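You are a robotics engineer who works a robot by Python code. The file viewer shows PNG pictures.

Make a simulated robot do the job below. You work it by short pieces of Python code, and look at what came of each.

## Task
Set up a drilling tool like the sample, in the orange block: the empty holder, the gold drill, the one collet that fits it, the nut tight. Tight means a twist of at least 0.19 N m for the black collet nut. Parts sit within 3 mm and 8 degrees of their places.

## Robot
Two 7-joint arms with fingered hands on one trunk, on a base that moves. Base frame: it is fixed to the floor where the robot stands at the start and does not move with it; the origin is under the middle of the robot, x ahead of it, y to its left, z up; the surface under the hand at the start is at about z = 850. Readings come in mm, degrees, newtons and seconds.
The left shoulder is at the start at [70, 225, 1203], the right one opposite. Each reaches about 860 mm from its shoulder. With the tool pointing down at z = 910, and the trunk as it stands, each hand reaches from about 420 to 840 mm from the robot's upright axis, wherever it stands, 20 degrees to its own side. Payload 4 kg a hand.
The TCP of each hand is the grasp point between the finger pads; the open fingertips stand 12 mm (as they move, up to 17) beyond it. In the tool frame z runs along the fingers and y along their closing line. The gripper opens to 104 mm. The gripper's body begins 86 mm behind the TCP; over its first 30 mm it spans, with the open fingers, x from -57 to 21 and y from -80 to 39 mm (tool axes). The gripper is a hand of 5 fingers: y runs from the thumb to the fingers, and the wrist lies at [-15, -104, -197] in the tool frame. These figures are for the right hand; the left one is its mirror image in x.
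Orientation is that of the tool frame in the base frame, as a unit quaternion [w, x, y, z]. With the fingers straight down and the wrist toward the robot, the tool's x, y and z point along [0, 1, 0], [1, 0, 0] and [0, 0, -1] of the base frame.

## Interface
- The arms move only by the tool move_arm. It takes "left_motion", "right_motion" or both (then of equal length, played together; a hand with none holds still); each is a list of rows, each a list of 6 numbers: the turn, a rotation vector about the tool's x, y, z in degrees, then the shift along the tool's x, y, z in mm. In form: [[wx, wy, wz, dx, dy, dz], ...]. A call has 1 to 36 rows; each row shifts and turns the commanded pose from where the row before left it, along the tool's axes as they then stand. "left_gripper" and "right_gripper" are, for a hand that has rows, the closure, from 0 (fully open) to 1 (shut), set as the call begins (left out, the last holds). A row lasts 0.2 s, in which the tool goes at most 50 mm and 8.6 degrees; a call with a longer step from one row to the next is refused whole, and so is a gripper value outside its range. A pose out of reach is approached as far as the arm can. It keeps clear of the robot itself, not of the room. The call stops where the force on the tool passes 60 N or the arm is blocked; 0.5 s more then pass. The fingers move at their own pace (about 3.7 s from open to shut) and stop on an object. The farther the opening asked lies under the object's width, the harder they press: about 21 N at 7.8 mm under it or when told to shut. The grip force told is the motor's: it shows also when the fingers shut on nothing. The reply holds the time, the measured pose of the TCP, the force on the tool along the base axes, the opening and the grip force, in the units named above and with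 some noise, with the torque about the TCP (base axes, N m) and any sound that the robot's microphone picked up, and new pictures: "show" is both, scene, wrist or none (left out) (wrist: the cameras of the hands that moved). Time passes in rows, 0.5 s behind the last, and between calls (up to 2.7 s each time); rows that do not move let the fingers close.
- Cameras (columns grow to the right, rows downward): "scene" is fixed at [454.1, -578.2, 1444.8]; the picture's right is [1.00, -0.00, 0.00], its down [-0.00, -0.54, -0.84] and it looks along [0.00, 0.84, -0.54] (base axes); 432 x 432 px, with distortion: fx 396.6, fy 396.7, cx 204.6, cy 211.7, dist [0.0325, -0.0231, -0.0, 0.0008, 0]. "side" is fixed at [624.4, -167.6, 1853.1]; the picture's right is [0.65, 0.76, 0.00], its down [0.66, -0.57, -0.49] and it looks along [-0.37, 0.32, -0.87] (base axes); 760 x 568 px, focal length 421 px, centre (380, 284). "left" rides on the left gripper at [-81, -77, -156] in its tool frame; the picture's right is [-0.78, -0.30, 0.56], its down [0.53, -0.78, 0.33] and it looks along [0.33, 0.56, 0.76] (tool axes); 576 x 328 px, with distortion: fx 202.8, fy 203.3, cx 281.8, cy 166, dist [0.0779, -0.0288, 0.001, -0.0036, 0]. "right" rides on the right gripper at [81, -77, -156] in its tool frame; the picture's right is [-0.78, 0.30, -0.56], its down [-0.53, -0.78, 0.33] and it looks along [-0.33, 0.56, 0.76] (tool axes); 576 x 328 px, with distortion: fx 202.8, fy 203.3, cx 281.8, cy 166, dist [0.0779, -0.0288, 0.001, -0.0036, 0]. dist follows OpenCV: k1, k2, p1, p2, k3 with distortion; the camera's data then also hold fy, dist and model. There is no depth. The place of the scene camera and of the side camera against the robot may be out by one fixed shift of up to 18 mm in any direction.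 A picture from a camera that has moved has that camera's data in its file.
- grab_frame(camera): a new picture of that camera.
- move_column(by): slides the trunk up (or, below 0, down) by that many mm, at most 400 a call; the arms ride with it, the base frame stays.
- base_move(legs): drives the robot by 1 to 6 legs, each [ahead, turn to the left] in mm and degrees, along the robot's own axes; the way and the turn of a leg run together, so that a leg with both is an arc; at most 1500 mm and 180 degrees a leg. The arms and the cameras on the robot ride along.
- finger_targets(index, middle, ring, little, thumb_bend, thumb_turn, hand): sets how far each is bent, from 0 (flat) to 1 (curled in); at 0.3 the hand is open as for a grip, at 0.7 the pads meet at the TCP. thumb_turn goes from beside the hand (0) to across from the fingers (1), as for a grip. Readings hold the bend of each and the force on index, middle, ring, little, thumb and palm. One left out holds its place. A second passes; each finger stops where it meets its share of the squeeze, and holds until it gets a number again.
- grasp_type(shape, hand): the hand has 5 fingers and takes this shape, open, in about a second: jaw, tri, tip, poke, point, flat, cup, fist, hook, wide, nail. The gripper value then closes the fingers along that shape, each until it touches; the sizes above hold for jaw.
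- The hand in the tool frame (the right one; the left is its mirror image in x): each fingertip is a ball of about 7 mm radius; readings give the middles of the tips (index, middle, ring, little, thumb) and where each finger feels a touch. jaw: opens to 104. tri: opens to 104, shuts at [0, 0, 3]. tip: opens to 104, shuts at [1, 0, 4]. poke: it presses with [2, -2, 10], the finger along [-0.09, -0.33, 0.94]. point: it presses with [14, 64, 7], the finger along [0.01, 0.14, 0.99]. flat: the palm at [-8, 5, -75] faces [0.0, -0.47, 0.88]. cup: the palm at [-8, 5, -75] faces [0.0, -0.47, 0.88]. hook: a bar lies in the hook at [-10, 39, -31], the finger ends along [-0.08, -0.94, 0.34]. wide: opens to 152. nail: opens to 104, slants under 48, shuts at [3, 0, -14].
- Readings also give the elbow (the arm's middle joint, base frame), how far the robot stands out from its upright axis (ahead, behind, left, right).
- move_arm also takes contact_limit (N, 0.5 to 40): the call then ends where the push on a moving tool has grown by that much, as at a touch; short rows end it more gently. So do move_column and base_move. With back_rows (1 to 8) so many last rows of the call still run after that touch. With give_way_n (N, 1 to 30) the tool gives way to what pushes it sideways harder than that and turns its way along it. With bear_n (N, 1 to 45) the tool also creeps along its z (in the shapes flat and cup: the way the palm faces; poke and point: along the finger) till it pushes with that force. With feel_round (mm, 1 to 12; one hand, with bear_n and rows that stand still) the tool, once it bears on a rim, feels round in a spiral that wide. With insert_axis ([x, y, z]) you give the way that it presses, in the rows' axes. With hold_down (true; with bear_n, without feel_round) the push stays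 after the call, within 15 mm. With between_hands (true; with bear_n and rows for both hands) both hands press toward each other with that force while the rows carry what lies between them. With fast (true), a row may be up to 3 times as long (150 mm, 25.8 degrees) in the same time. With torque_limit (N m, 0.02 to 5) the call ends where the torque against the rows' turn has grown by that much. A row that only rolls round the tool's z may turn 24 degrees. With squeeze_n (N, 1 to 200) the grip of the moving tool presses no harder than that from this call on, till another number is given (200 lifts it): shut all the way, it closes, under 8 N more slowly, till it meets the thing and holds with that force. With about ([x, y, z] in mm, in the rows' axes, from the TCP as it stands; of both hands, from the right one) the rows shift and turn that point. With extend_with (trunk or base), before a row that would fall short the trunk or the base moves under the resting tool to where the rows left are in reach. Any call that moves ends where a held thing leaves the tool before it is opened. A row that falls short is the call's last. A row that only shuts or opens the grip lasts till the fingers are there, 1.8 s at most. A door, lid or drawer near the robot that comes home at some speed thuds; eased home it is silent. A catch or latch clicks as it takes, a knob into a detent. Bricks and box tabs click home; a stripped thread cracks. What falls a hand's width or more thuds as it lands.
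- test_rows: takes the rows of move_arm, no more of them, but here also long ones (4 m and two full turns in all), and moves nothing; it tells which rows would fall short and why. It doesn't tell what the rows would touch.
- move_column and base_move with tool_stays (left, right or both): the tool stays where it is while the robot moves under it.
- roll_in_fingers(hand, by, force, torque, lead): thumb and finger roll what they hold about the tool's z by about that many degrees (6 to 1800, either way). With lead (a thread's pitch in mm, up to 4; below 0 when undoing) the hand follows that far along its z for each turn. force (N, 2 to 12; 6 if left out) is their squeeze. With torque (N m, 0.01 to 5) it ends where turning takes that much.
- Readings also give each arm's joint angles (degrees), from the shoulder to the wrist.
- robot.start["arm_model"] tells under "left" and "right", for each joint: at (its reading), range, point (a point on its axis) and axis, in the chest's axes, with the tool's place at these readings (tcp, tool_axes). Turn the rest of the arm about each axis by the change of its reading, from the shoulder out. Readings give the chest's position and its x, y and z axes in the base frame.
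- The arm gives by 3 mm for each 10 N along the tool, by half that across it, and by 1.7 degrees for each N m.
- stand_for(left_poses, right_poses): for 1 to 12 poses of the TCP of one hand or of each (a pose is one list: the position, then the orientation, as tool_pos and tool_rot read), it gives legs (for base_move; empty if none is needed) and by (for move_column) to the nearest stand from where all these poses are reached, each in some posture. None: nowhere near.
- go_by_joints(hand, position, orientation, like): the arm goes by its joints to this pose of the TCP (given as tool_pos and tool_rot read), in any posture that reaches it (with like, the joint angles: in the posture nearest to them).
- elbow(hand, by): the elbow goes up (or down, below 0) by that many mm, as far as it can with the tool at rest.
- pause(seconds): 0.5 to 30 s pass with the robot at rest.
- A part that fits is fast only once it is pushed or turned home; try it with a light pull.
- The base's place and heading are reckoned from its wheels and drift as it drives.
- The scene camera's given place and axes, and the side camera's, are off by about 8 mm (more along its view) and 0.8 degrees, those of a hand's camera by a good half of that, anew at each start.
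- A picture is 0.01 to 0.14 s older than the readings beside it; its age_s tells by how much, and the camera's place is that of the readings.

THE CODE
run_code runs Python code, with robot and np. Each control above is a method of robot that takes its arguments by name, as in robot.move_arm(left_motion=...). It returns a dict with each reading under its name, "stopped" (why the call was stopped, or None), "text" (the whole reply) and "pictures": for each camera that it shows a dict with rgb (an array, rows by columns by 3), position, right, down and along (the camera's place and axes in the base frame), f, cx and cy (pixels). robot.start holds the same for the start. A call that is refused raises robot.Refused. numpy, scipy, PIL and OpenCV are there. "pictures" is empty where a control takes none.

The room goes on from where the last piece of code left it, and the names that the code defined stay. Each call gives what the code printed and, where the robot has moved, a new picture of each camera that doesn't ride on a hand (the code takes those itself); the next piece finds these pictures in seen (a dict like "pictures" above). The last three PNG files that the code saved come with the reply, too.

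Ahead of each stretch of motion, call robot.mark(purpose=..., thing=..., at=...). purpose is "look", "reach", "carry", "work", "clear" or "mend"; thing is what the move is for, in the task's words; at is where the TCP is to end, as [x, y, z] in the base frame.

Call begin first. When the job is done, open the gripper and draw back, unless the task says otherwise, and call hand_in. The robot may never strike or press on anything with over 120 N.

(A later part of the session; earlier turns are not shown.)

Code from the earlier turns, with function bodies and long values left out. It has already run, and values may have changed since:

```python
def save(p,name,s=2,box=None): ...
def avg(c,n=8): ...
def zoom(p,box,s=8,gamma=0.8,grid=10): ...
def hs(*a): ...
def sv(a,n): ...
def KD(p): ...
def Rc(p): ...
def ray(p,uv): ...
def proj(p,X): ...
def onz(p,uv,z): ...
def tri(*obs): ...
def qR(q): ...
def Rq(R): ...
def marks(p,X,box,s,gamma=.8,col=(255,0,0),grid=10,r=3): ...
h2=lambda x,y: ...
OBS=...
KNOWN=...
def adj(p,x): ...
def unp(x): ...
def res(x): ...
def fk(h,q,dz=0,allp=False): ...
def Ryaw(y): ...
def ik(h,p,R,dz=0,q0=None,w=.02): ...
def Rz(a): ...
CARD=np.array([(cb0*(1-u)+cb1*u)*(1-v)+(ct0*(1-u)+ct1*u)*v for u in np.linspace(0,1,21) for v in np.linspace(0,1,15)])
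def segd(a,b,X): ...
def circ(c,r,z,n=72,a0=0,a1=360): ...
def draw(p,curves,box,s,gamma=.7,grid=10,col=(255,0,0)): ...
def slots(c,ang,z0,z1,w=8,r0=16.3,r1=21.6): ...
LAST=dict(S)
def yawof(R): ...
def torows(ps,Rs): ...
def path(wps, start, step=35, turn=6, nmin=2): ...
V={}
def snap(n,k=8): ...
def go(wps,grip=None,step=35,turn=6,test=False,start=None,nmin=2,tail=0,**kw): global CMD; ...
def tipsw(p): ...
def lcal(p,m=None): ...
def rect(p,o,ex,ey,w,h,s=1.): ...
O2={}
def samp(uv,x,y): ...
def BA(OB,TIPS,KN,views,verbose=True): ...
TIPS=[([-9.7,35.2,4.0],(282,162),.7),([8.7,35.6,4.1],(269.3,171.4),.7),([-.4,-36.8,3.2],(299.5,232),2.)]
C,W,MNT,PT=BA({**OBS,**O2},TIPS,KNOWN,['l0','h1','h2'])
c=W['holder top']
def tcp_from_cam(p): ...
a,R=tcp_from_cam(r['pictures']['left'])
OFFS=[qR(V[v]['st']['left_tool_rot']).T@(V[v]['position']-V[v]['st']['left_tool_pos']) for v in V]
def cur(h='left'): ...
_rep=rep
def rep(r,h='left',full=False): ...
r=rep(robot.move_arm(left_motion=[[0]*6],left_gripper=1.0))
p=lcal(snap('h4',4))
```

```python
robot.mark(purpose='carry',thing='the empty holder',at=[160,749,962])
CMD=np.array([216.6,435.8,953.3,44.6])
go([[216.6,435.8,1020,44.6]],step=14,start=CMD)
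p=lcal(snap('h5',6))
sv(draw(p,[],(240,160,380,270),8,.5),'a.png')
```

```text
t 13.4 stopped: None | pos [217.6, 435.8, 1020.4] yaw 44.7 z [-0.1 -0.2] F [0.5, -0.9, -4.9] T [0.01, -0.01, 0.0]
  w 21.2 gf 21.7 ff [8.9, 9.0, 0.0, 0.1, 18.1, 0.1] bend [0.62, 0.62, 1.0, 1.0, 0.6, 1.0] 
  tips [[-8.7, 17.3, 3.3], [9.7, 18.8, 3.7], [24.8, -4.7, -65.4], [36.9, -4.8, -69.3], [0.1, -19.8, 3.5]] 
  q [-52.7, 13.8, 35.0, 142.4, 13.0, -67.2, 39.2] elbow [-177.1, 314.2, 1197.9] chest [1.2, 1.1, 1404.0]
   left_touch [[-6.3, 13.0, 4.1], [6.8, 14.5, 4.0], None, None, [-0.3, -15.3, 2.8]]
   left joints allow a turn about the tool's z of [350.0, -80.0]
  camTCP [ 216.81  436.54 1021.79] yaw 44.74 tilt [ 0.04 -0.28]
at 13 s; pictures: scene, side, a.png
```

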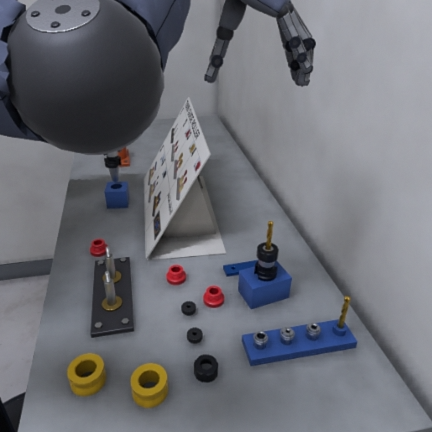

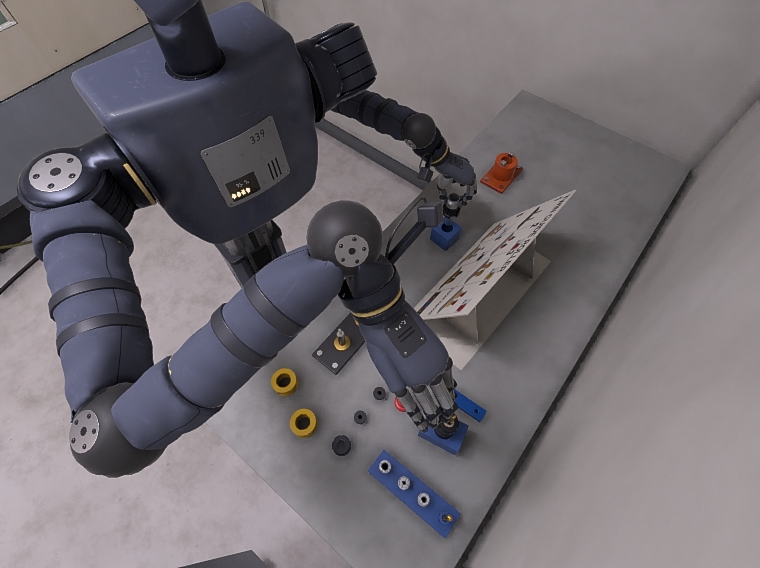

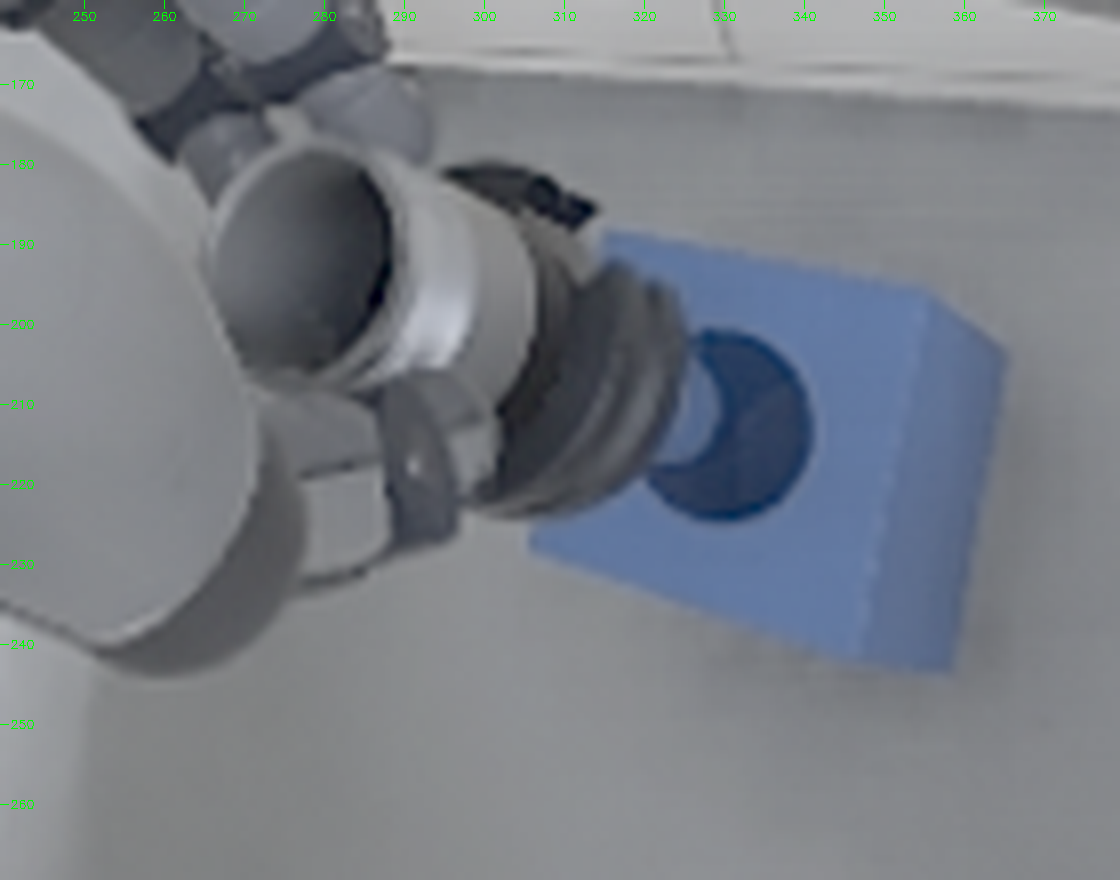

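```python
go([[207,500,1036,36],[160,748,1045,-4]],start=CMD)
p=lcal(snap('b1',8));b=W['block top']
sv(hs(draw(p,[],(270,170,390,270),6,.6),draw(p,[circ(b,16,915),circ(b,32,915)],(270,170,390,270),6,.6)),'a.png')
sv(draw(p,[],(305,190,370,255),14,.7),'b.png')
```

```text
t 16.7 stopped: None | pos [158.9, 746.7, 1043.6] yaw -3.6 z [ 0.2 -0. ] F [0.4, -0.1, -5.4] T [0.01, 0.0, 0.0]
  w 21.2 gf 21.4 ff [9.0, 8.8, 0.0, 0.1, 18.0, 0.1] bend [0.62, 0.62, 1.0, 1.0, 0.6, 1.0] 
  tips [[-8.7, 17.3, 3.3], [9.7, 18.8, 3.7], [24.8, -4.7, -65.4], [36.9, -4.8, -69.3], [0.1, -19.8, 3.5]] 
  q [-44.6, 48.2, 68.9, 63.1, 92.5, -76.2, -71.0] elbow [-69.6, 483.0, 1253.5] chest [0.8, 0.7, 1403.9]
   left_touch [[-5.8, 12.9, 3.5], [6.8, 14.2, 4.2], None, None, [-0.6, -15.3, 2.6]]
   left joints allow a turn about the tool's z of [50.0, -160.0]
  camTCP [ 157.79  746.92 1044.78] yaw -3.55 tilt [0.07 0.04]
at 17 s; pictures: scene, side, a.png, b.png
```

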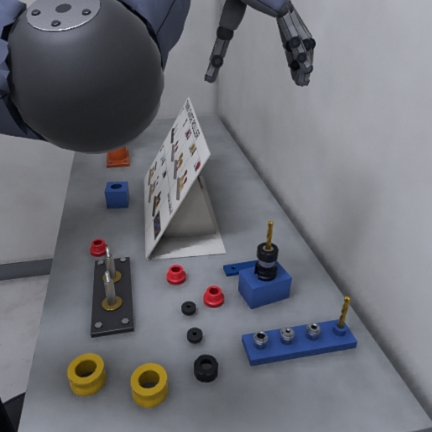

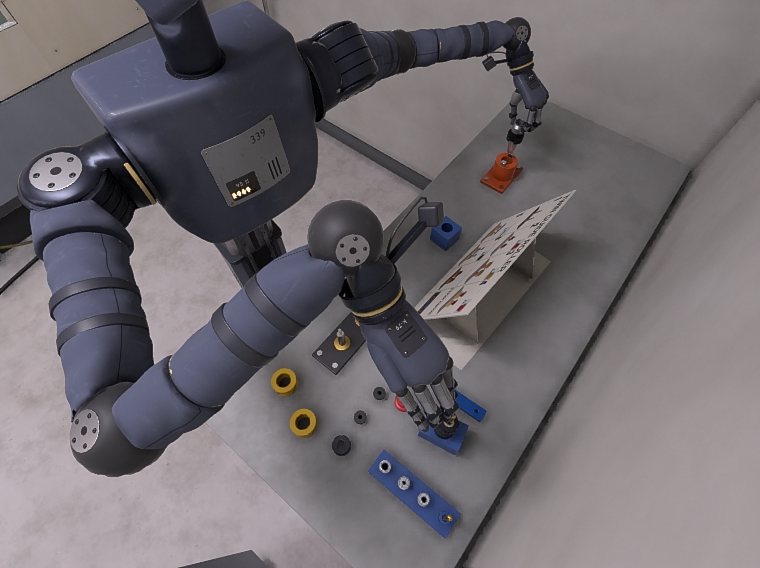

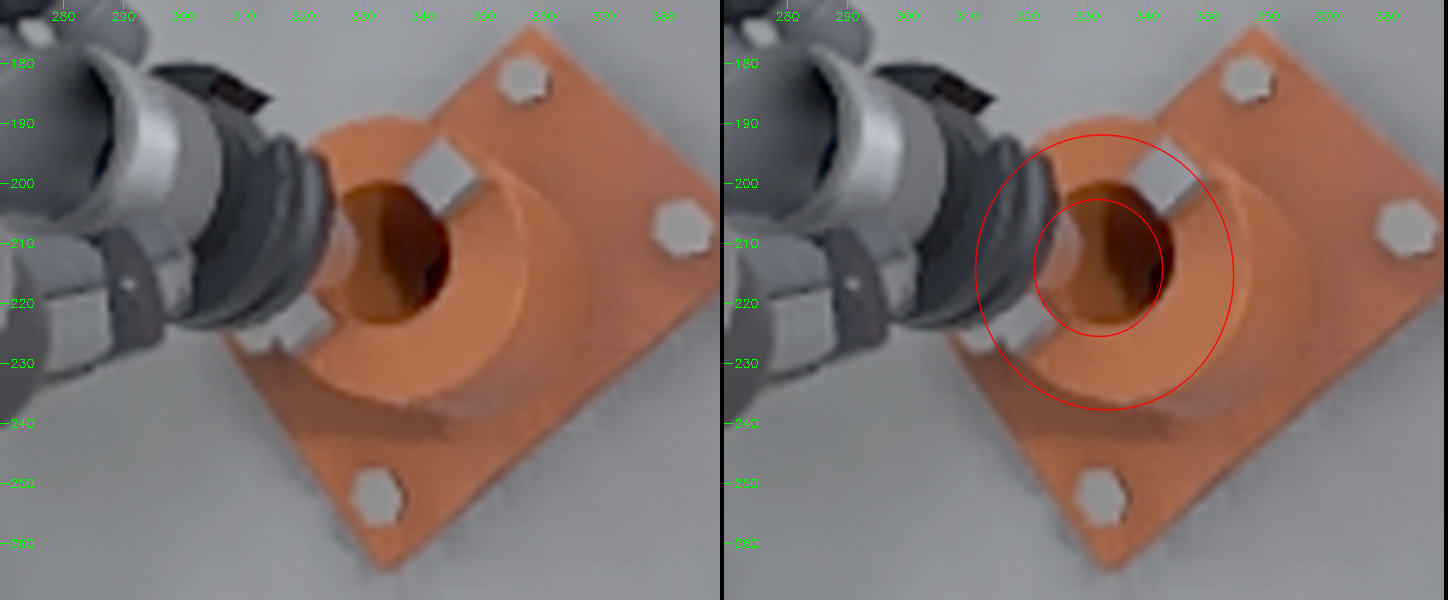

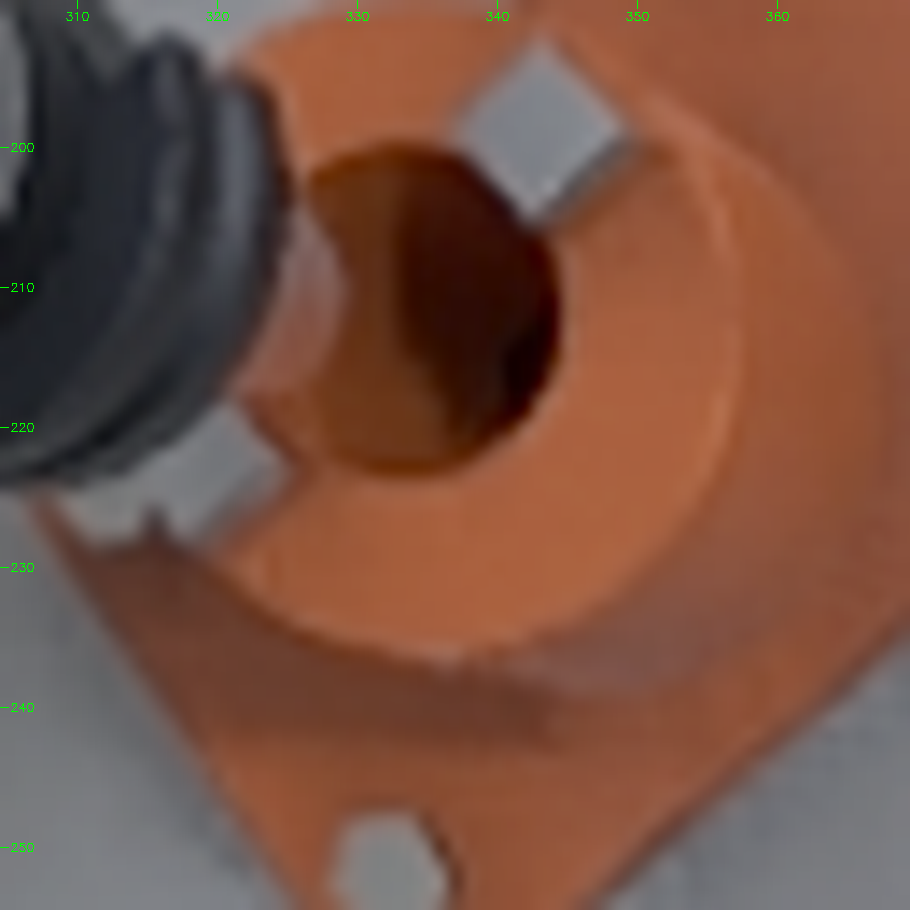

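```python
OBS['block top']['b1']=(333.3,211.6);OBS['key near']['b1']=(342.9,198.8);OBS['bolt1']['b1']=(382.8,207.6);OBS['bolt2']['b1']=(356.5,182.5)
OBS['holder top'].update(h3=(277.3,192.3),h4=(277.3,192.3))
OBS['hb top1'].update(h3=(323.7,238.3),h5=(347.3,241.7));OBS['hb top3'].update(h3=(290.8,174),h5=(314.8,188.2));OBS['hb bot1'].update(h3=(342.5,240.5),h5=(358.6,243.6));OBS['hb top2'].update(h3=(337,181.5),h5=(355.6,195.7));OBS['hb bot2'].update(h5=(365.3,203.3))
C,W,MNT,PT=BA({**OBS,**O2},TIPS,KNOWN,['l0','h1','h2','h3','h4','h5','b1'])
for n in ['block top','key near','key far','bolt1','bolt2','holder top','hb top1','hb bot1']: print(n,W[n],np.round(max(np.abs(proj(C[c],W[n])-uv).max() for c,uv in OBS[n].items()),1))
print(PT['position'],np.mean(OFFS,0))
p=C['b1'];zk=W['key near'][2]
ks=np.array([onz(p,uv,zk) for uv in [(349.2,198.8),(342.6,205.2),(325.3,222.6),(317.7,228.6),(343,192.3),(336.6,198.6),(320.6,218)]]);print(ks)
ang=lambda d:np.degrees(np.arctan2(d[1],d[0]))
print(ang(ks[0]-ks[3]),ang(ks[1]-ks[2]),ang(W['key near']-W['block top']),ang(onz(p,(382.8,207.6),W['bolt1'][2])-onz(p,(332,252),W['bolt1'][2])))
# holder in tool frame (z flipped so that circ() can be used)
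T=lcal(PT);F=np.diag([1,-1,-1.])
def inT(cvs): return [v@F for v in cvs]
hc=np.array([1.,0.3])
for a in [-166]:
    cv=inT([circ(hc,13,9.3),circ(hc,23,-31),circ(hc,23,-46),circ(hc,9,-96)]+slots(hc,a,-46,-31,8.2,16,21.5))
    T['rgb']=V['b1']['rgb'];sv(hs(draw(T,[],(262,170,335,230),10,.5),draw(T,cv,(262,170,335,230),10,.5)),'a.png')
```

```text
cost 111.5509120017191 511 mnt [ 0.38  6.3  -5.74 -0.39 -0.11  0.24] [0.95 0.8  1.75 0.17 0.2  0.16]
[[ 0.03 -0.01 -0.24 -0.    0.01  0.03]
 [-0.08  0.8   0.33  0.17 -0.04  0.09]
 [ 0.03 -0.3   0.04 -0.04  0.   -0.13]
 [-0.14 -0.21 -0.14 -0.05  0.03  0.02]
 [ 0.2   0.06  0.05  0.01 -0.02 -0.01]
 [-0.02  0.02  0.02 -0.    0.01 -0.01]
 [ 0.05  0.07  0.04  0.01 -0.01  0.  ]]
[array([0.6 , 0.12]), array([ 0.05, -0.28]), array([-0.65,  0.26])]
block top [160.8  744.59 918.  ] 0.3
key near [164.85 721.33 929.06] 0.3
key far [158.05 768.45 928.  ] 0.1
bolt1 [144.45 689.04 867.06] 0.2
bolt2 [197.8  698.91 866.94] 0.0
holder top [216.88 436.22 962.68] 0.4
hb top1 [190.41 404.07 907.19] 1.3
hb bot1 [190.32 404.16 852.34] 0.7
[ -80.07  -76.75 -155.42] [ -80.14  -76.72 -155.4 ]
[[160.3  714.03 929.06]
 [157.68 726.05 929.06]
 [150.03 758.95 929.06]
 [148.51 772.76 929.06]
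 [172.32 716.33 929.06]
 [169.7  728.41 929.06]
 [158.72 761.97 929.06]]
-78.64919370582606 -76.906549808725 -80.11278222264548 -79.2839423702853
at 17 s; pictures: a.png
```

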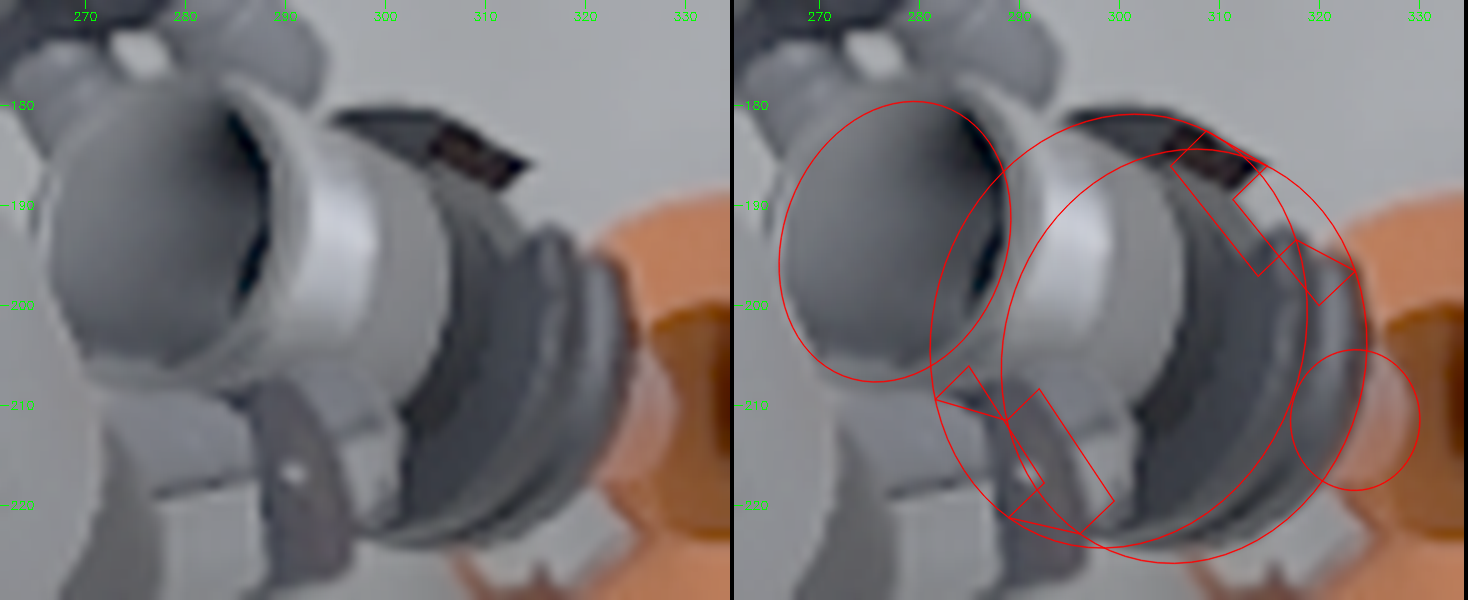

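```python
def est():
    a,R=cur();b=np.array(LAST['left_tool_pos']);return np.r_[(a+b)/2,(yawof(R)+yawof(qR(LAST['left_tool_rot'])))/2]
print(est())
go([[160.2,743.6,1020,-3.6],[160.2,743.6,984,-3.6]],start=est(),step=14)
r=go([[160.2,743.6,960,-3.6]],start=CMD,step=2.5,contact_limit=7)
p=lcal(snap('b2',6))
sv(draw(p,[],(260,155,370,255),9,.6),'a.png')
```

```text
[ 158.3   746.74 1043.93   -3.59]
t 19.1 stopped: None | pos [161.0, 744.2, 985.1] yaw -3.6 z [ 0.2 -0. ] F [0.1, -0.3, -4.8] T [-0.03, -0.03, -0.01]
  w 20.2 gf 21.0 ff [10.4, 11.0, 0.1, 0.0, 18.6, 0.1] bend [0.62, 0.61, 1.0, 1.0, 0.62, 1.0] 
  tips [[-8.7, 17.3, 3.3], [8.4, 17.3, 5.1], [24.9, -3.2, -65.0], [37.3, -5.1, -70.5], [0.6, -20.4, 3.0]] 
  q [-37.7, 47.0, 61.9, 55.9, 91.3, -72.4, -77.7] elbow [-51.7, 477.8, 1231.2] chest [0.8, 0.6, 1403.9]
   left_touch [[-6.7, 12.6, 3.6], [5.9, 15.0, 5.5], None, None, [0.9, -15.2, 2.0]]
   left joints allow a turn about the tool's z of [30.0, -220.0]
  camTCP [159.93 745.61 985.25] yaw -3.62 tilt [ 0.14 -0.02]
t 22.1 stopped: stopped in row 12 (left hand): the force on the tool changed by as much as was asked; the commanded pose now lies on the row's line, as far along as the tool got | pos [161.8, 744.1, 965.7] yaw -3.6 z [ 0.2 -0. ] F [3.0, 1.1, -2.8] T [-0.01, -0.1, -0.04]
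  w 20.3 gf 21.0 ff [10.3, 11.7, 0.0, 0.0, 18.7, 0.0] bend [0.62, 0.62, 1.0, 1.0, 0.59, 1.0] 
  tips [[-8.7, 17.3, 3.3], [8.7, 17.7, 4.0], [24.9, -3.2, -65.0], [37.3, -5.1, -70.5], [-0.4, -19.7, 2.9]] 
  q [-35.0, 46.9, 59.8, 52.6, 90.8, -71.4, -80.5] elbow [-44.9, 478.7, 1225.4] chest [1.2, 0.3, 1403.8]
   left_touch [[-8.2, 12.7, 3.5], [7.0, 14.1, 3.9], None, None, [0.4, -14.5, 3.0]]
   left joints allow a turn about the tool's z of [30.0, -210.0]
   stopped in row 12 (left hand) the force on the tool changed by as much as was asked; the commanded pose now lies on the row's line, as far along as the tool got
  camTCP [160.02 744.47 965.46] yaw -3.55 tilt [0.09 0.04]
at 22 s; pictures: scene, side, a.png
```

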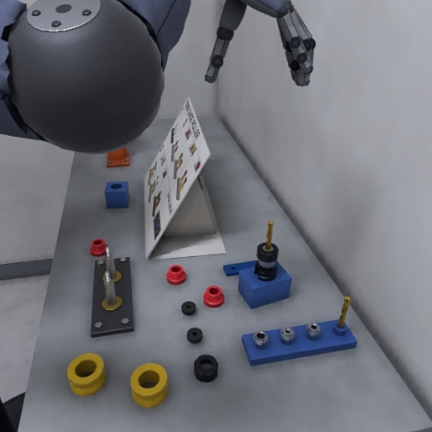

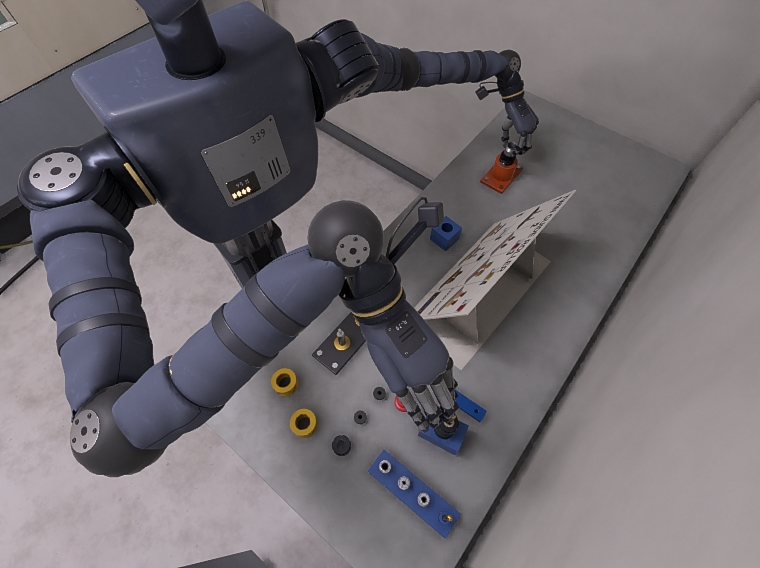

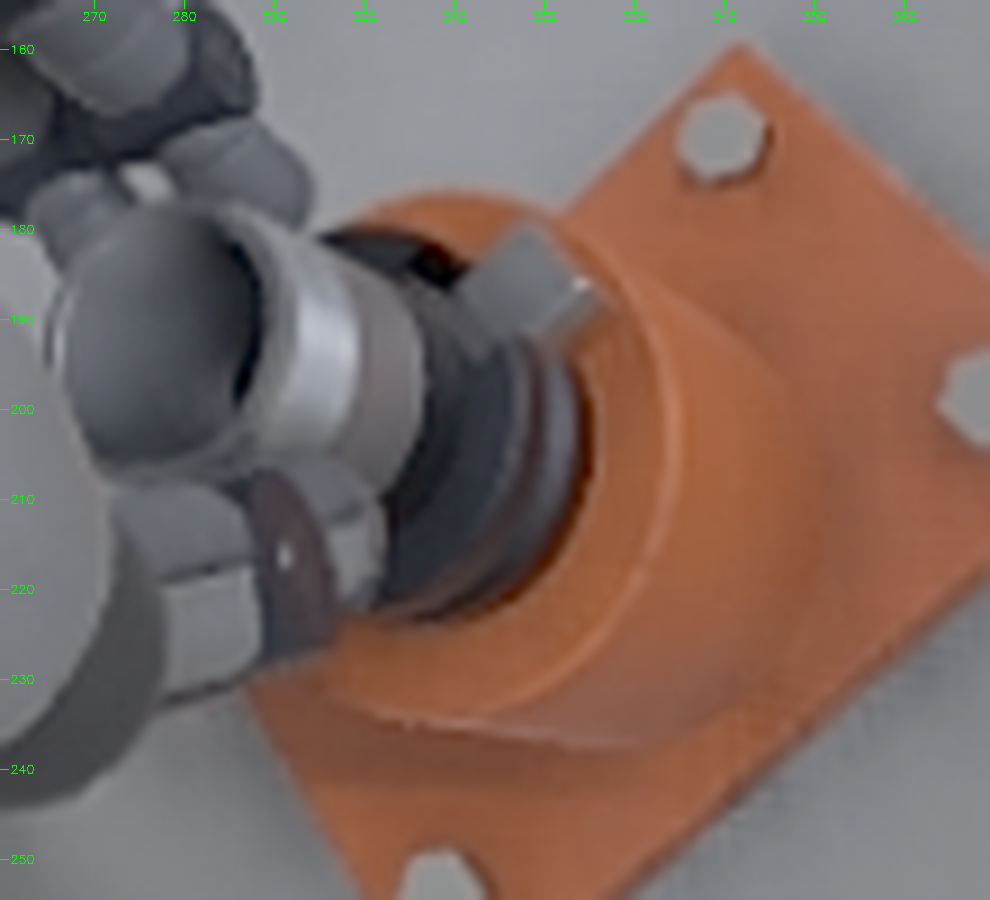

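```python
robot.mark(purpose='clear',thing='the empty holder',at=[161,744,1030])
r=rep(robot.move_arm(left_motion=[[0]*6],left_gripper=0.6))
CMD=est();go([[161,744,1030,-3.6]],start=CMD,step=22)
p=lcal(snap('b3',8))
sv(draw(p,[circ([160.8,744.6],13,975)],(225,110,385,265),6,.6),'a.png')
def onx(p,uv,x):
    o,d=ray(p,uv);return o+d*(x-o[0])/d[0]
T=lcal(PT)
print('closed32 PIP,DIP',onx(T,(267,143.5),-19),onx(T,(284,160.5),-16))
```

```text
t 24.2 stopped: None | pos [160.3, 743.5, 964.7] yaw -3.6 z [ 0.2 -0. ] F [-0.1, 0.2, 0.3] T [-0.02, -0.01, 0.0]
  w 42.9 gf 0.0 ff [0.0, 0.0, 0.0, 0.0, 0.1, 0.0] bend [0.53, 0.54, 0.95, 0.96, 0.52, 1.0] 
  tips [[-9.5, 27.2, 4.3], [9.1, 27.6, 3.7], [25.1, -7.1, -55.0], [35.5, -7.5, -62.1], [0.0, -28.6, 3.4]] 
  q [-34.8, 46.9, 59.7, 52.3, 90.8, -71.3, -80.7] elbow [-40.9, 479.6, 1223.6] chest [-0.0, -0.4, 1404.1]
   left_mean force [0.72, 0.33, 0.0]
   right_mean force [0.11, 0.17, 0.12]
   left joints allow a turn about the tool's z of [30.0, -210.0]
  camTCP [160.12 743.63 965.1 ] yaw -3.54 tilt [0.14 0.02]
t 25.7 stopped: None | pos [162.4, 744.7, 1029.0] yaw -3.6 z [ 0.2 -0. ] F [0.7, -0.8, -0.5] T [0.0, 0.02, -0.02]
  w 42.9 gf 0.1 ff [0.0, 0.0, 0.0, 0.1, 0.0, 0.1] bend [0.53, 0.54, 0.95, 0.96, 0.52, 1.0] 
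  tips [[-9.5, 27.2, 4.3], [9.1, 27.6, 3.7], [25.1, -7.1, -55.0], [35.5, -7.5, -62.1], [0.0, -28.6, 3.4]] 
  q [-41.9, 47.5, 67.2, 61.9, 91.0, -75.7, -72.2] elbow [-63.6, 479.5, 1245.3] chest [0.1, -0.3, 1404.1]
   left joints allow a turn about the tool's z of [50.0, -230.0]
  camTCP [ 160.35  744.24 1028.81] yaw -3.54 tilt [0.11 0.06]
closed32 PIP,DIP [-19.    32.66 -34.97] [-16.    28.41  -5.98]
at 26 s; pictures: scene, side, a.png
```

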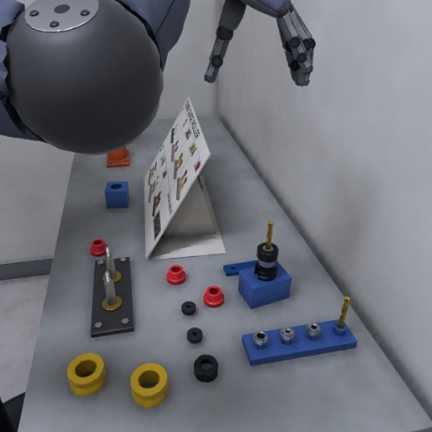

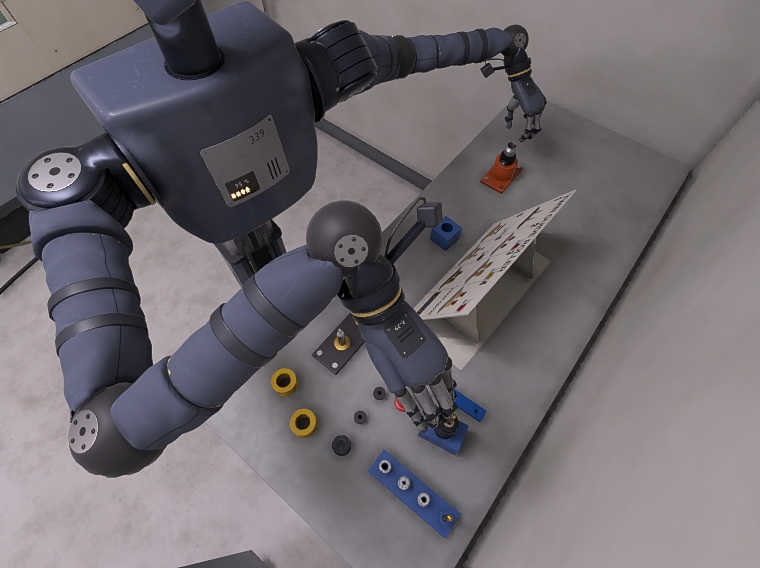

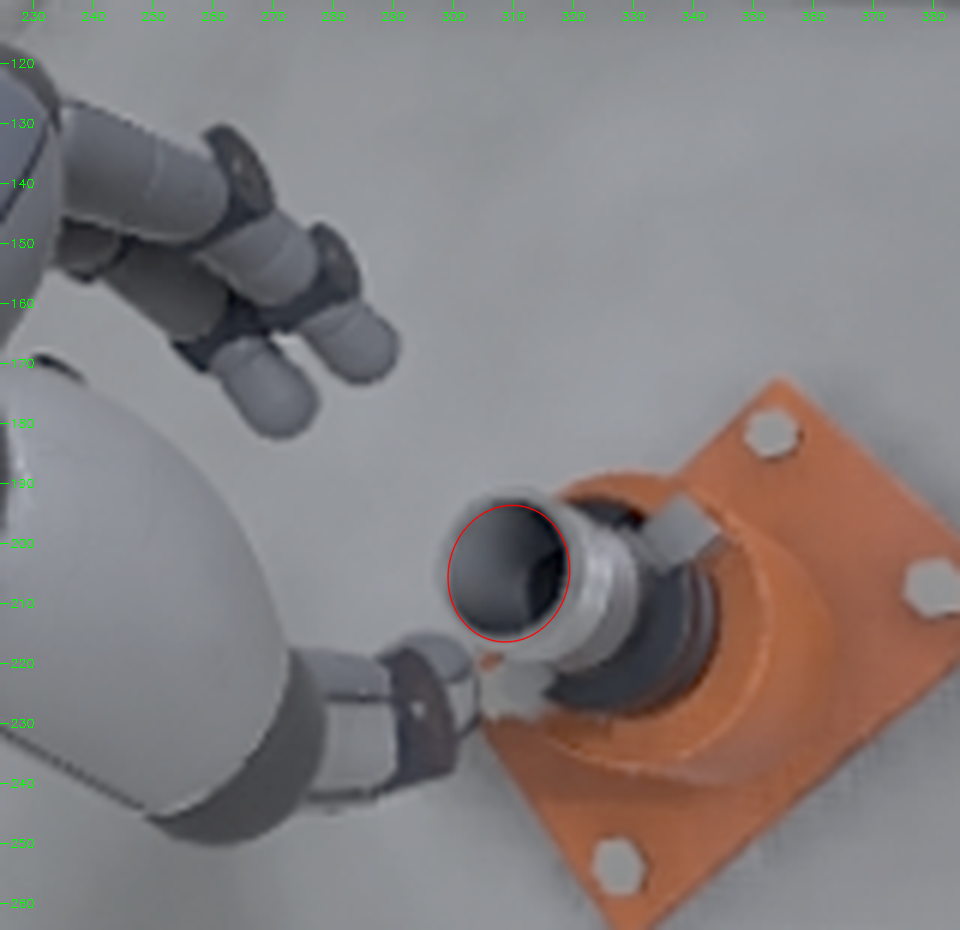

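```python
print([onz(C['sd'],uv,850) for uv in [(262,296),(292,274),(283,332),(305,308)]])
robot.mark(purpose='reach',thing='the collet that fits the drill',at=[662,-74,890])
r=go([[190,715,1150,10],[330,540,1215,45]],start=CMD,step=42,grip=0.68)
if r and not r['stopped']:
    snap('t0',6)
    r=rep(robot.base_move(legs=[[0,-25]]),full=True)
    p=lcal(snap('t1',6));sv(zoom(p,(0,0,576,328),2,.7,50),'a.png')
```

```text
[array([ 32.78, -63.43, 850.  ]), array([ 28.78,  36.39, 850.  ]), array([155.06, -79.6 , 850.  ]), array([136.33,   2.71, 850.  ])]
t 28.3 stopped: None | pos [331.1, 542.7, 1213.7] yaw 45.0 z [-0.5  0.1] F [0.5, 0.6, 0.8] T [0.01, -0.01, -0.01]
  w 30.2 gf 0.0 ff [0.1, 0.0, 0.0, 0.1, 0.1, 0.0] bend [0.57, 0.57, 0.95, 0.96, 0.59, 1.0] 
  tips [[-8.8, 23.2, 4.2], [9.6, 23.0, 4.6], [25.1, -7.1, -55.0], [36.5, -8.1, -60.9], [0.1, -23.2, 2.8]] 
  q [-41.6, 57.8, 61.8, 129.5, 50.1, -93.4, 48.1] elbow [-31.3, 515.8, 1278.8] chest [0.5, -0.7, 1403.9]
   left joints allow a turn about the tool's z of [220.0, -50.0]
  camTCP [ 333.87  541.02 1214.5 ] yaw 44.94 tilt [-0.37  0.16]
t 30.4 stopped: None | pos [532.7, 345.4, 1214.3] yaw 19.4 z [-0.4 -0.1] F [0.1, 0.6, 0.4] T [0.0, 0.01, 0.02]
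  w 30.2 gf 0.1 ff [0.1, 0.1, 0.1, 0.0, 0.1, 0.1] bend [0.57, 0.57, 0.95, 0.96, 0.59, 1.0] 
  tips [[-8.8, 23.2, 4.2], [9.6, 23.0, 4.6], [25.1, -7.1, -55.0], [36.5, -8.1, -60.9], [0.1, -23.2, 2.8]] 
  q [-41.4, 57.6, 62.0, 129.2, 50.3, -93.3, 47.8] elbow [193.8, 475.9, 1280.9] chest [-0.8, -0.5, 1404.6]
t: 30.4
left_tool_pos: [532.7, 345.4, 1214.3]
left_tool_rot: [-0.002, 0.578, 0.816, -0.003]
left_ft_force: [0.1, 0.6, 0.4]
left_torque: [0.0, 0.01, 0.02]
left_grip_width: 30.2
left_gripper_force: 0.1
left_shape: tri
left_bend: [0.57, 0.57, 0.95, 0.96, 0.59, 1.0]
left_finger forces: [0.1, 0.1, 0.1, 0.0, 0.1, 0.1]
left_fingertips: [[-8.8, 23.2, 4.2], [9.6, 23.0, 4.6], [25.1, -7.1, -55.0], [36.5, -8.1, -60.9], [0.1, -23.2, 2.8]]
left_joint angles: [-41.4, 57.6, 62.0, 129.2, 50.3, -93.3, 47.8]
left_elbow: [193.8, 475.9, 1280.9]
right_tool_pos: [470.6, -249.0, 1317.1]
right_tool_rot: [0.0, 0.847, 0.532, 0.0]
right_ft_force: [-0.1, 0.4, 0.4]
right_torque: [0.06, 0.01, -0.05]
right_grip_width: 103.5
right_gripper_force: 0.1
right_shape: jaw
right_bend: [0.3, 0.3, 0.3, 0.3, 0.3, 0.97]
right_finger forces: [0.1, 0.0, 0.0, 0.0, 0.0, 0.1]
right_fingertips: [[5.8, 57.7, 3.4], [-11.1, 59.5, 3.6], [-27.2, 59.0, -0.4], [-43.0, 57.0, -19.6], [0.6, -59.1, 1.8]]
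right_joint angles: [84.7, 19.0, -63.8, 105.7, -127.2, 107.3, -108.6]
right_elbow: [212.5, -451.7, 1382.6]
trunk travel left (down, up): [-900.0, 40.0]
robot x, y, heading: [-4.3, 2.0, -25.6]
stands out: [608.0, 270.0, 603.0, 386.0]
chest position: [-0.8, -0.5, 1404.6]
chest axes: [[0.9016, -0.4325, -0.0003], [0.4325, 0.9016, 0.0005], [0.0001, -0.0006, 1.0]]
  camTCP [ 533.91  345.53 1214.55] yaw 19.45 tilt [-0.22  0.03]
at 30 s; pictures: scene, side, a.png
```

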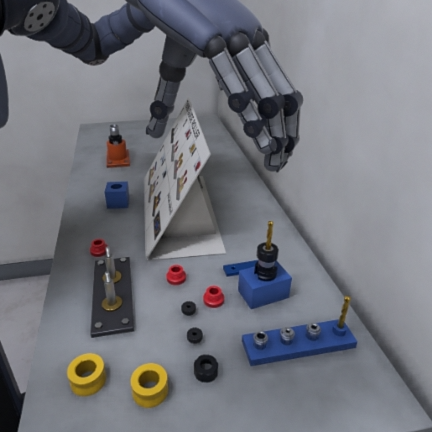

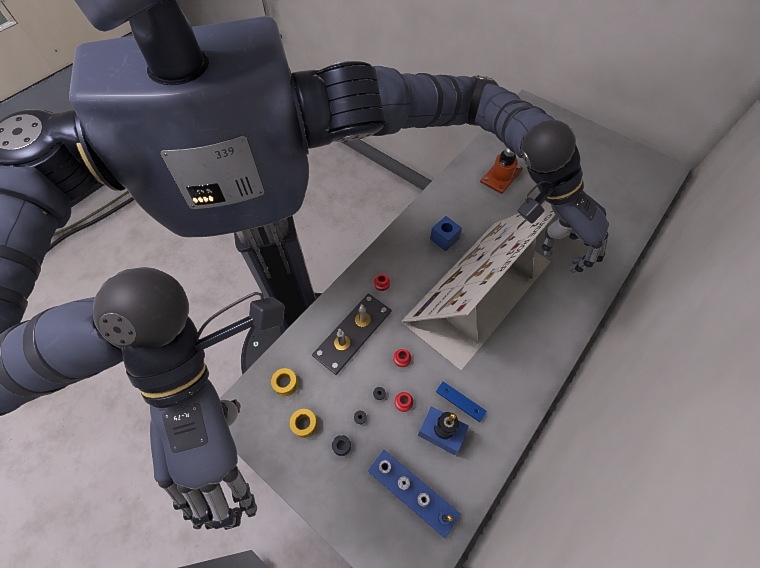

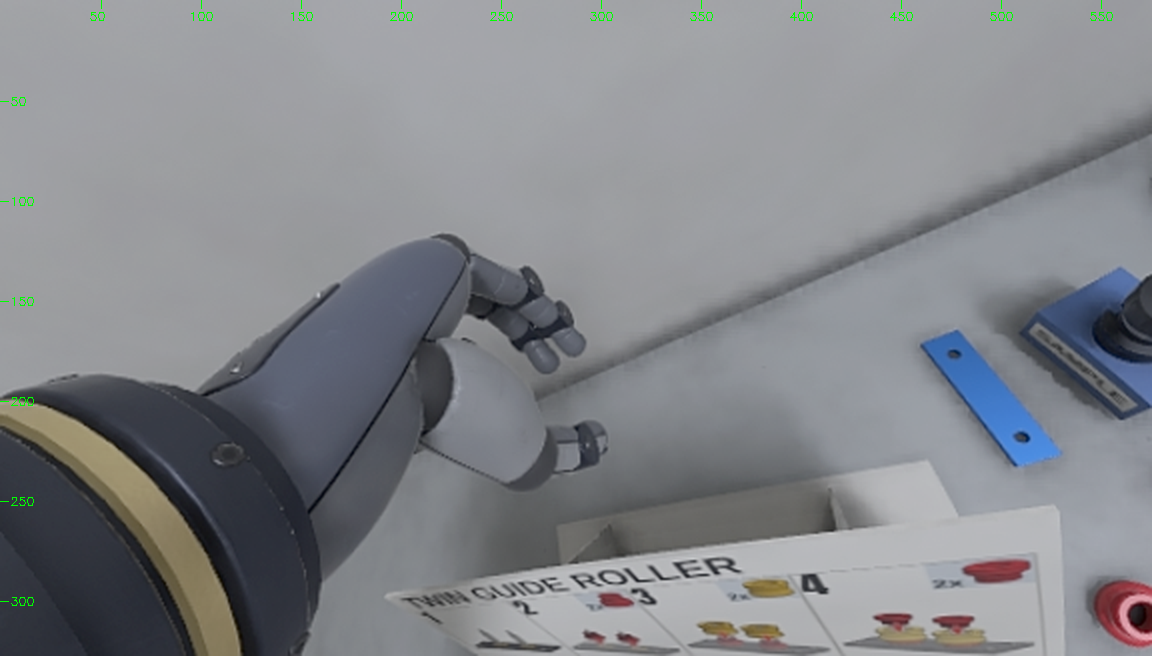

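```python
HD=-25.6
def clear():
    a,R=cur();w=a+R@np.array([15,-104,-197.]);e=np.array(LAST['left_elbow']);s=Rz(HD)@np.array([70,225,LAST['chest position'][2]])
    print('card dist upper %.0f fore %.0f elbow %.0f'%(segd(s,e,CARD),segd(e,w,CARD),np.linalg.norm(CARD-e,axis=1).min()))
go([[610,130,1190,32],[652,-50,1060,46],[662,-74,990,50],[662,-74,887,50]],test=True)
r=go([[610,130,1190,32],[650,-40,1075,45]],start=est(),step=42)
clear()
p=lcal(snap('c1',8));sv(marks(p,np.array([W[k] for k in ['col big','col small','col mid','drill tip','sample tip','nut']]),(0,0,576,328),2,.7,grid=50,r=2),'a.png')
```

```text
20 rows: every row is in reach
left fingertips at the last pose, as now bent (base frame): [[682.0, -61.0, 883.0], [668.0, -49.0, 883.0], [637.0, -62.0, 942.0], [627.0, -55.0, 948.0], [644.0, -92.0, 884.0]]
t 34.3 stopped: None | pos [651.5, -39.2, 1075.4] yaw 44.9 z [-0.2  0.1] F [0.6, -0.2, 0.7] T [-0.01, -0.03, -0.01]
  w 30.2 gf 0.0 ff [0.0, 0.0, 0.0, 0.0, 0.0, 0.0] bend [0.57, 0.57, 0.95, 0.96, 0.59, 1.0] 
  tips [[-8.8, 23.2, 4.2], [9.6, 23.0, 4.6], [25.1, -7.1, -55.0], [36.5, -8.1, -60.9], [0.1, -23.2, 2.8]] 
  q [56.1, 27.1, -60.2, 82.2, 23.2, -111.1, 106.7] elbow [449.6, 181.7, 1243.9] chest [0.1, -0.5, 1404.2]
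   left joints allow a turn about the tool's z of [200.0, -80.0]
  camTCP [ 651.21  -39.83 1074.73] yaw 44.85 tilt [-0.19  0.17]
card dist upper 128 fore 128 elbow 128
at 34 s; pictures: scene, side, a.png
```

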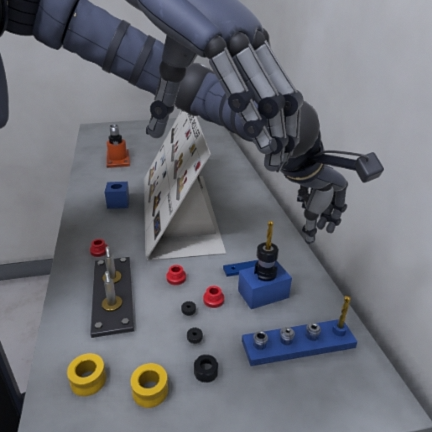

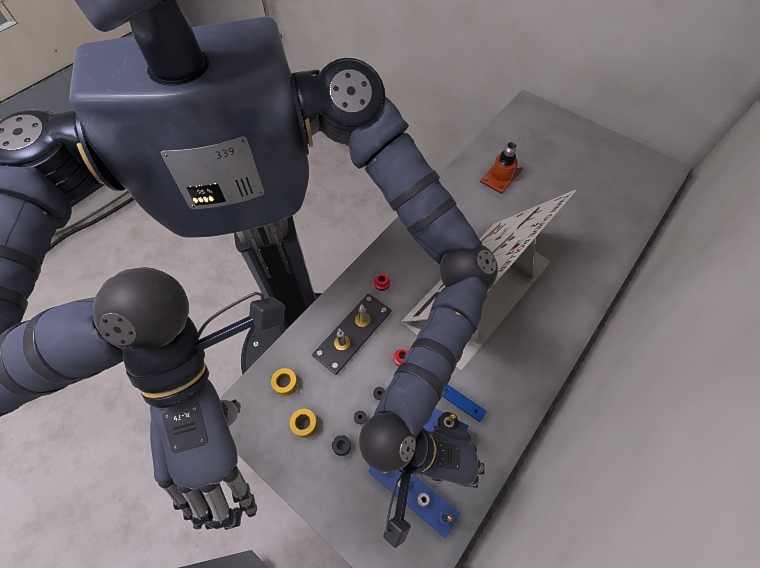

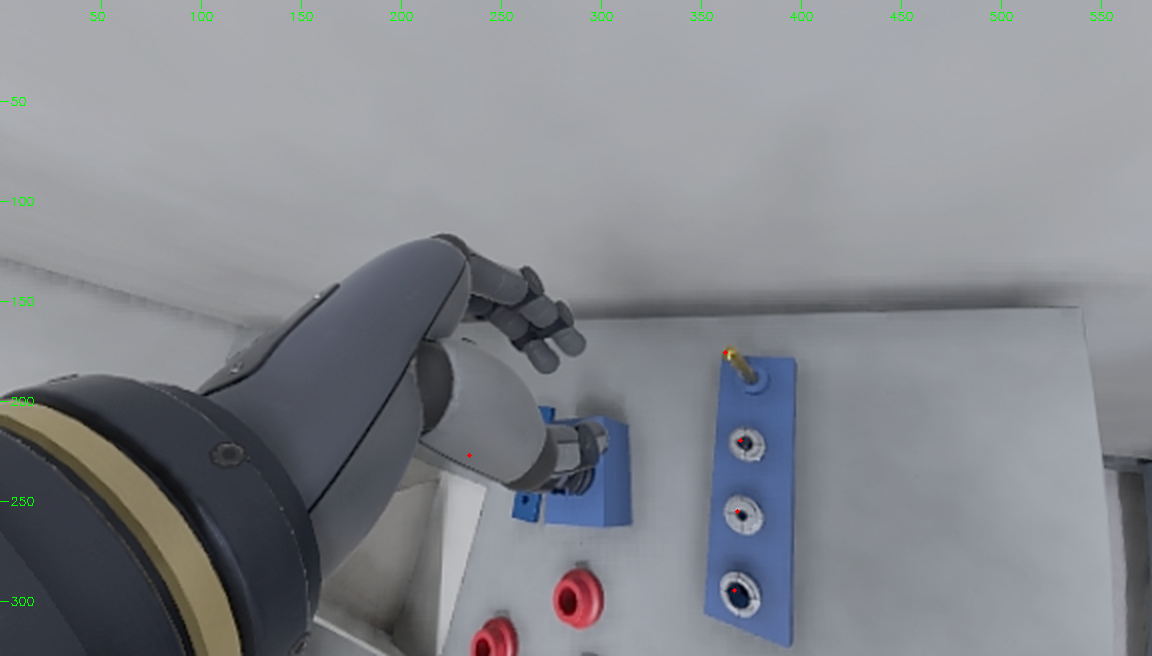

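```python
sv(hs(zoom(p,(352,165,396,238),12,.8),zoom(p,(352,240,396,313),12,.8)),'a.png')
for k,uv,z in [('mid',(372,221.3),890),('small',(370.7,257.3),890),('big',(369,296.5),890),('tip',(364,176.3),951)]: print(k,onz(p,uv,z))
```

```text
mid [661.4  -76.99 890.  ]
small [612.28 -87.05 890.  ]
big [564.19 -96.36 890.  ]
tip [713.21 -67.24 951.  ]
at 34 s; pictures: a.png
```

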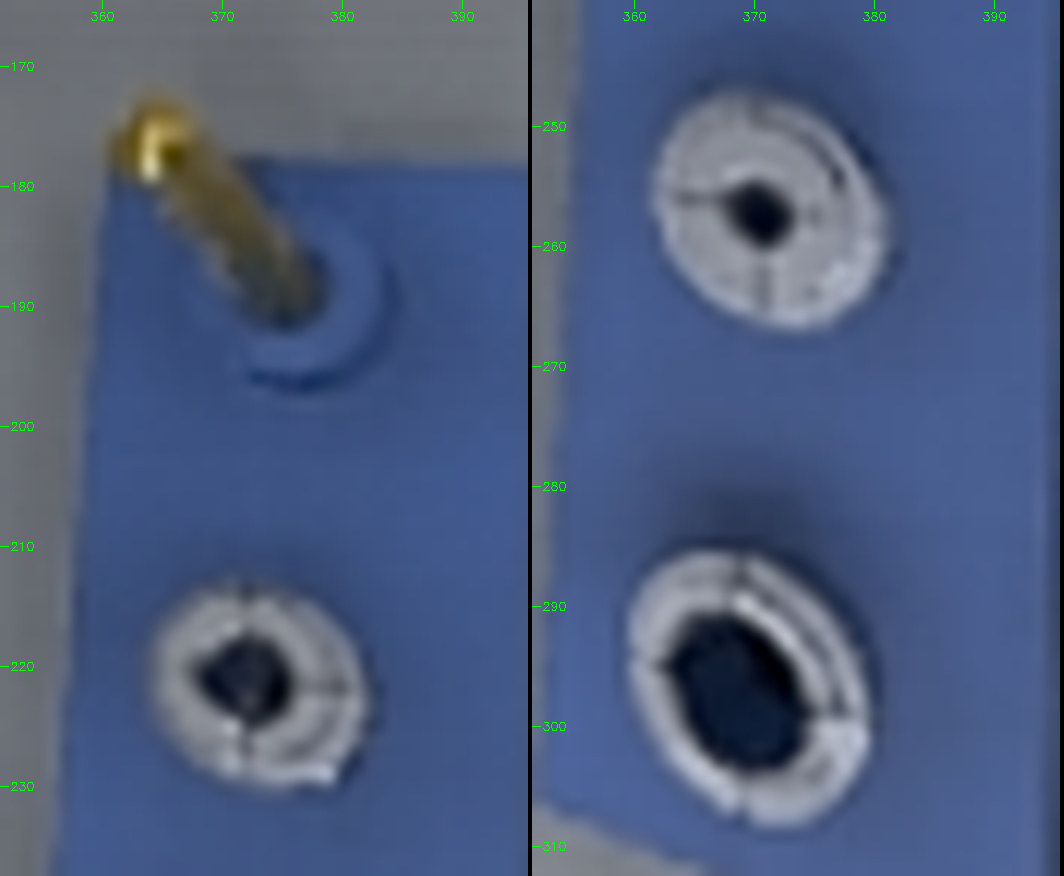

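```python
r=go([[657,-70,990,51],[661,-76.5,920,52]],start=est(),step=30,grip=0.62)
clear()
p=lcal(snap('c2',8));cm=np.array([661.4,-77,890])
sv(draw(p,[circ(cm,5,890),circ(cm,13,886)],(235,115,385,285),6,.7),'a.png')
```

```text
t 36.1 stopped: None | pos [656.4, -78.9, 918.6] yaw 51.8 z [-0.4 -0.2] F [-0.5, 0.3, -0.1] T [0.0, -0.03, -0.02]
  w 36.3 gf 0.0 ff [0.1, 0.0, 0.1, 0.0, 0.0, 0.1] bend [0.55, 0.55, 0.95, 0.96, 0.56, 1.0] 
  tips [[-9.3, 26.5, 4.1], [9.2, 26.0, 4.2], [25.1, -7.1, -55.0], [36.5, -8.1, -60.9], [0.9, -27.3, 3.5]] 
  q [51.3, 9.7, -63.9, 46.1, 16.4, -90.2, 114.3] elbow [412.4, 92.5, 1204.8] chest [0.2, -0.6, 1403.8]
   left joints allow a turn about the tool's z of [100.0, -20.0]
  camTCP [657.65 -79.44 917.89] yaw 51.92 tilt [-0.43 -0.16]
card dist upper 143 fore 143 elbow 143
at 36 s; pictures: scene, side, a.png
```

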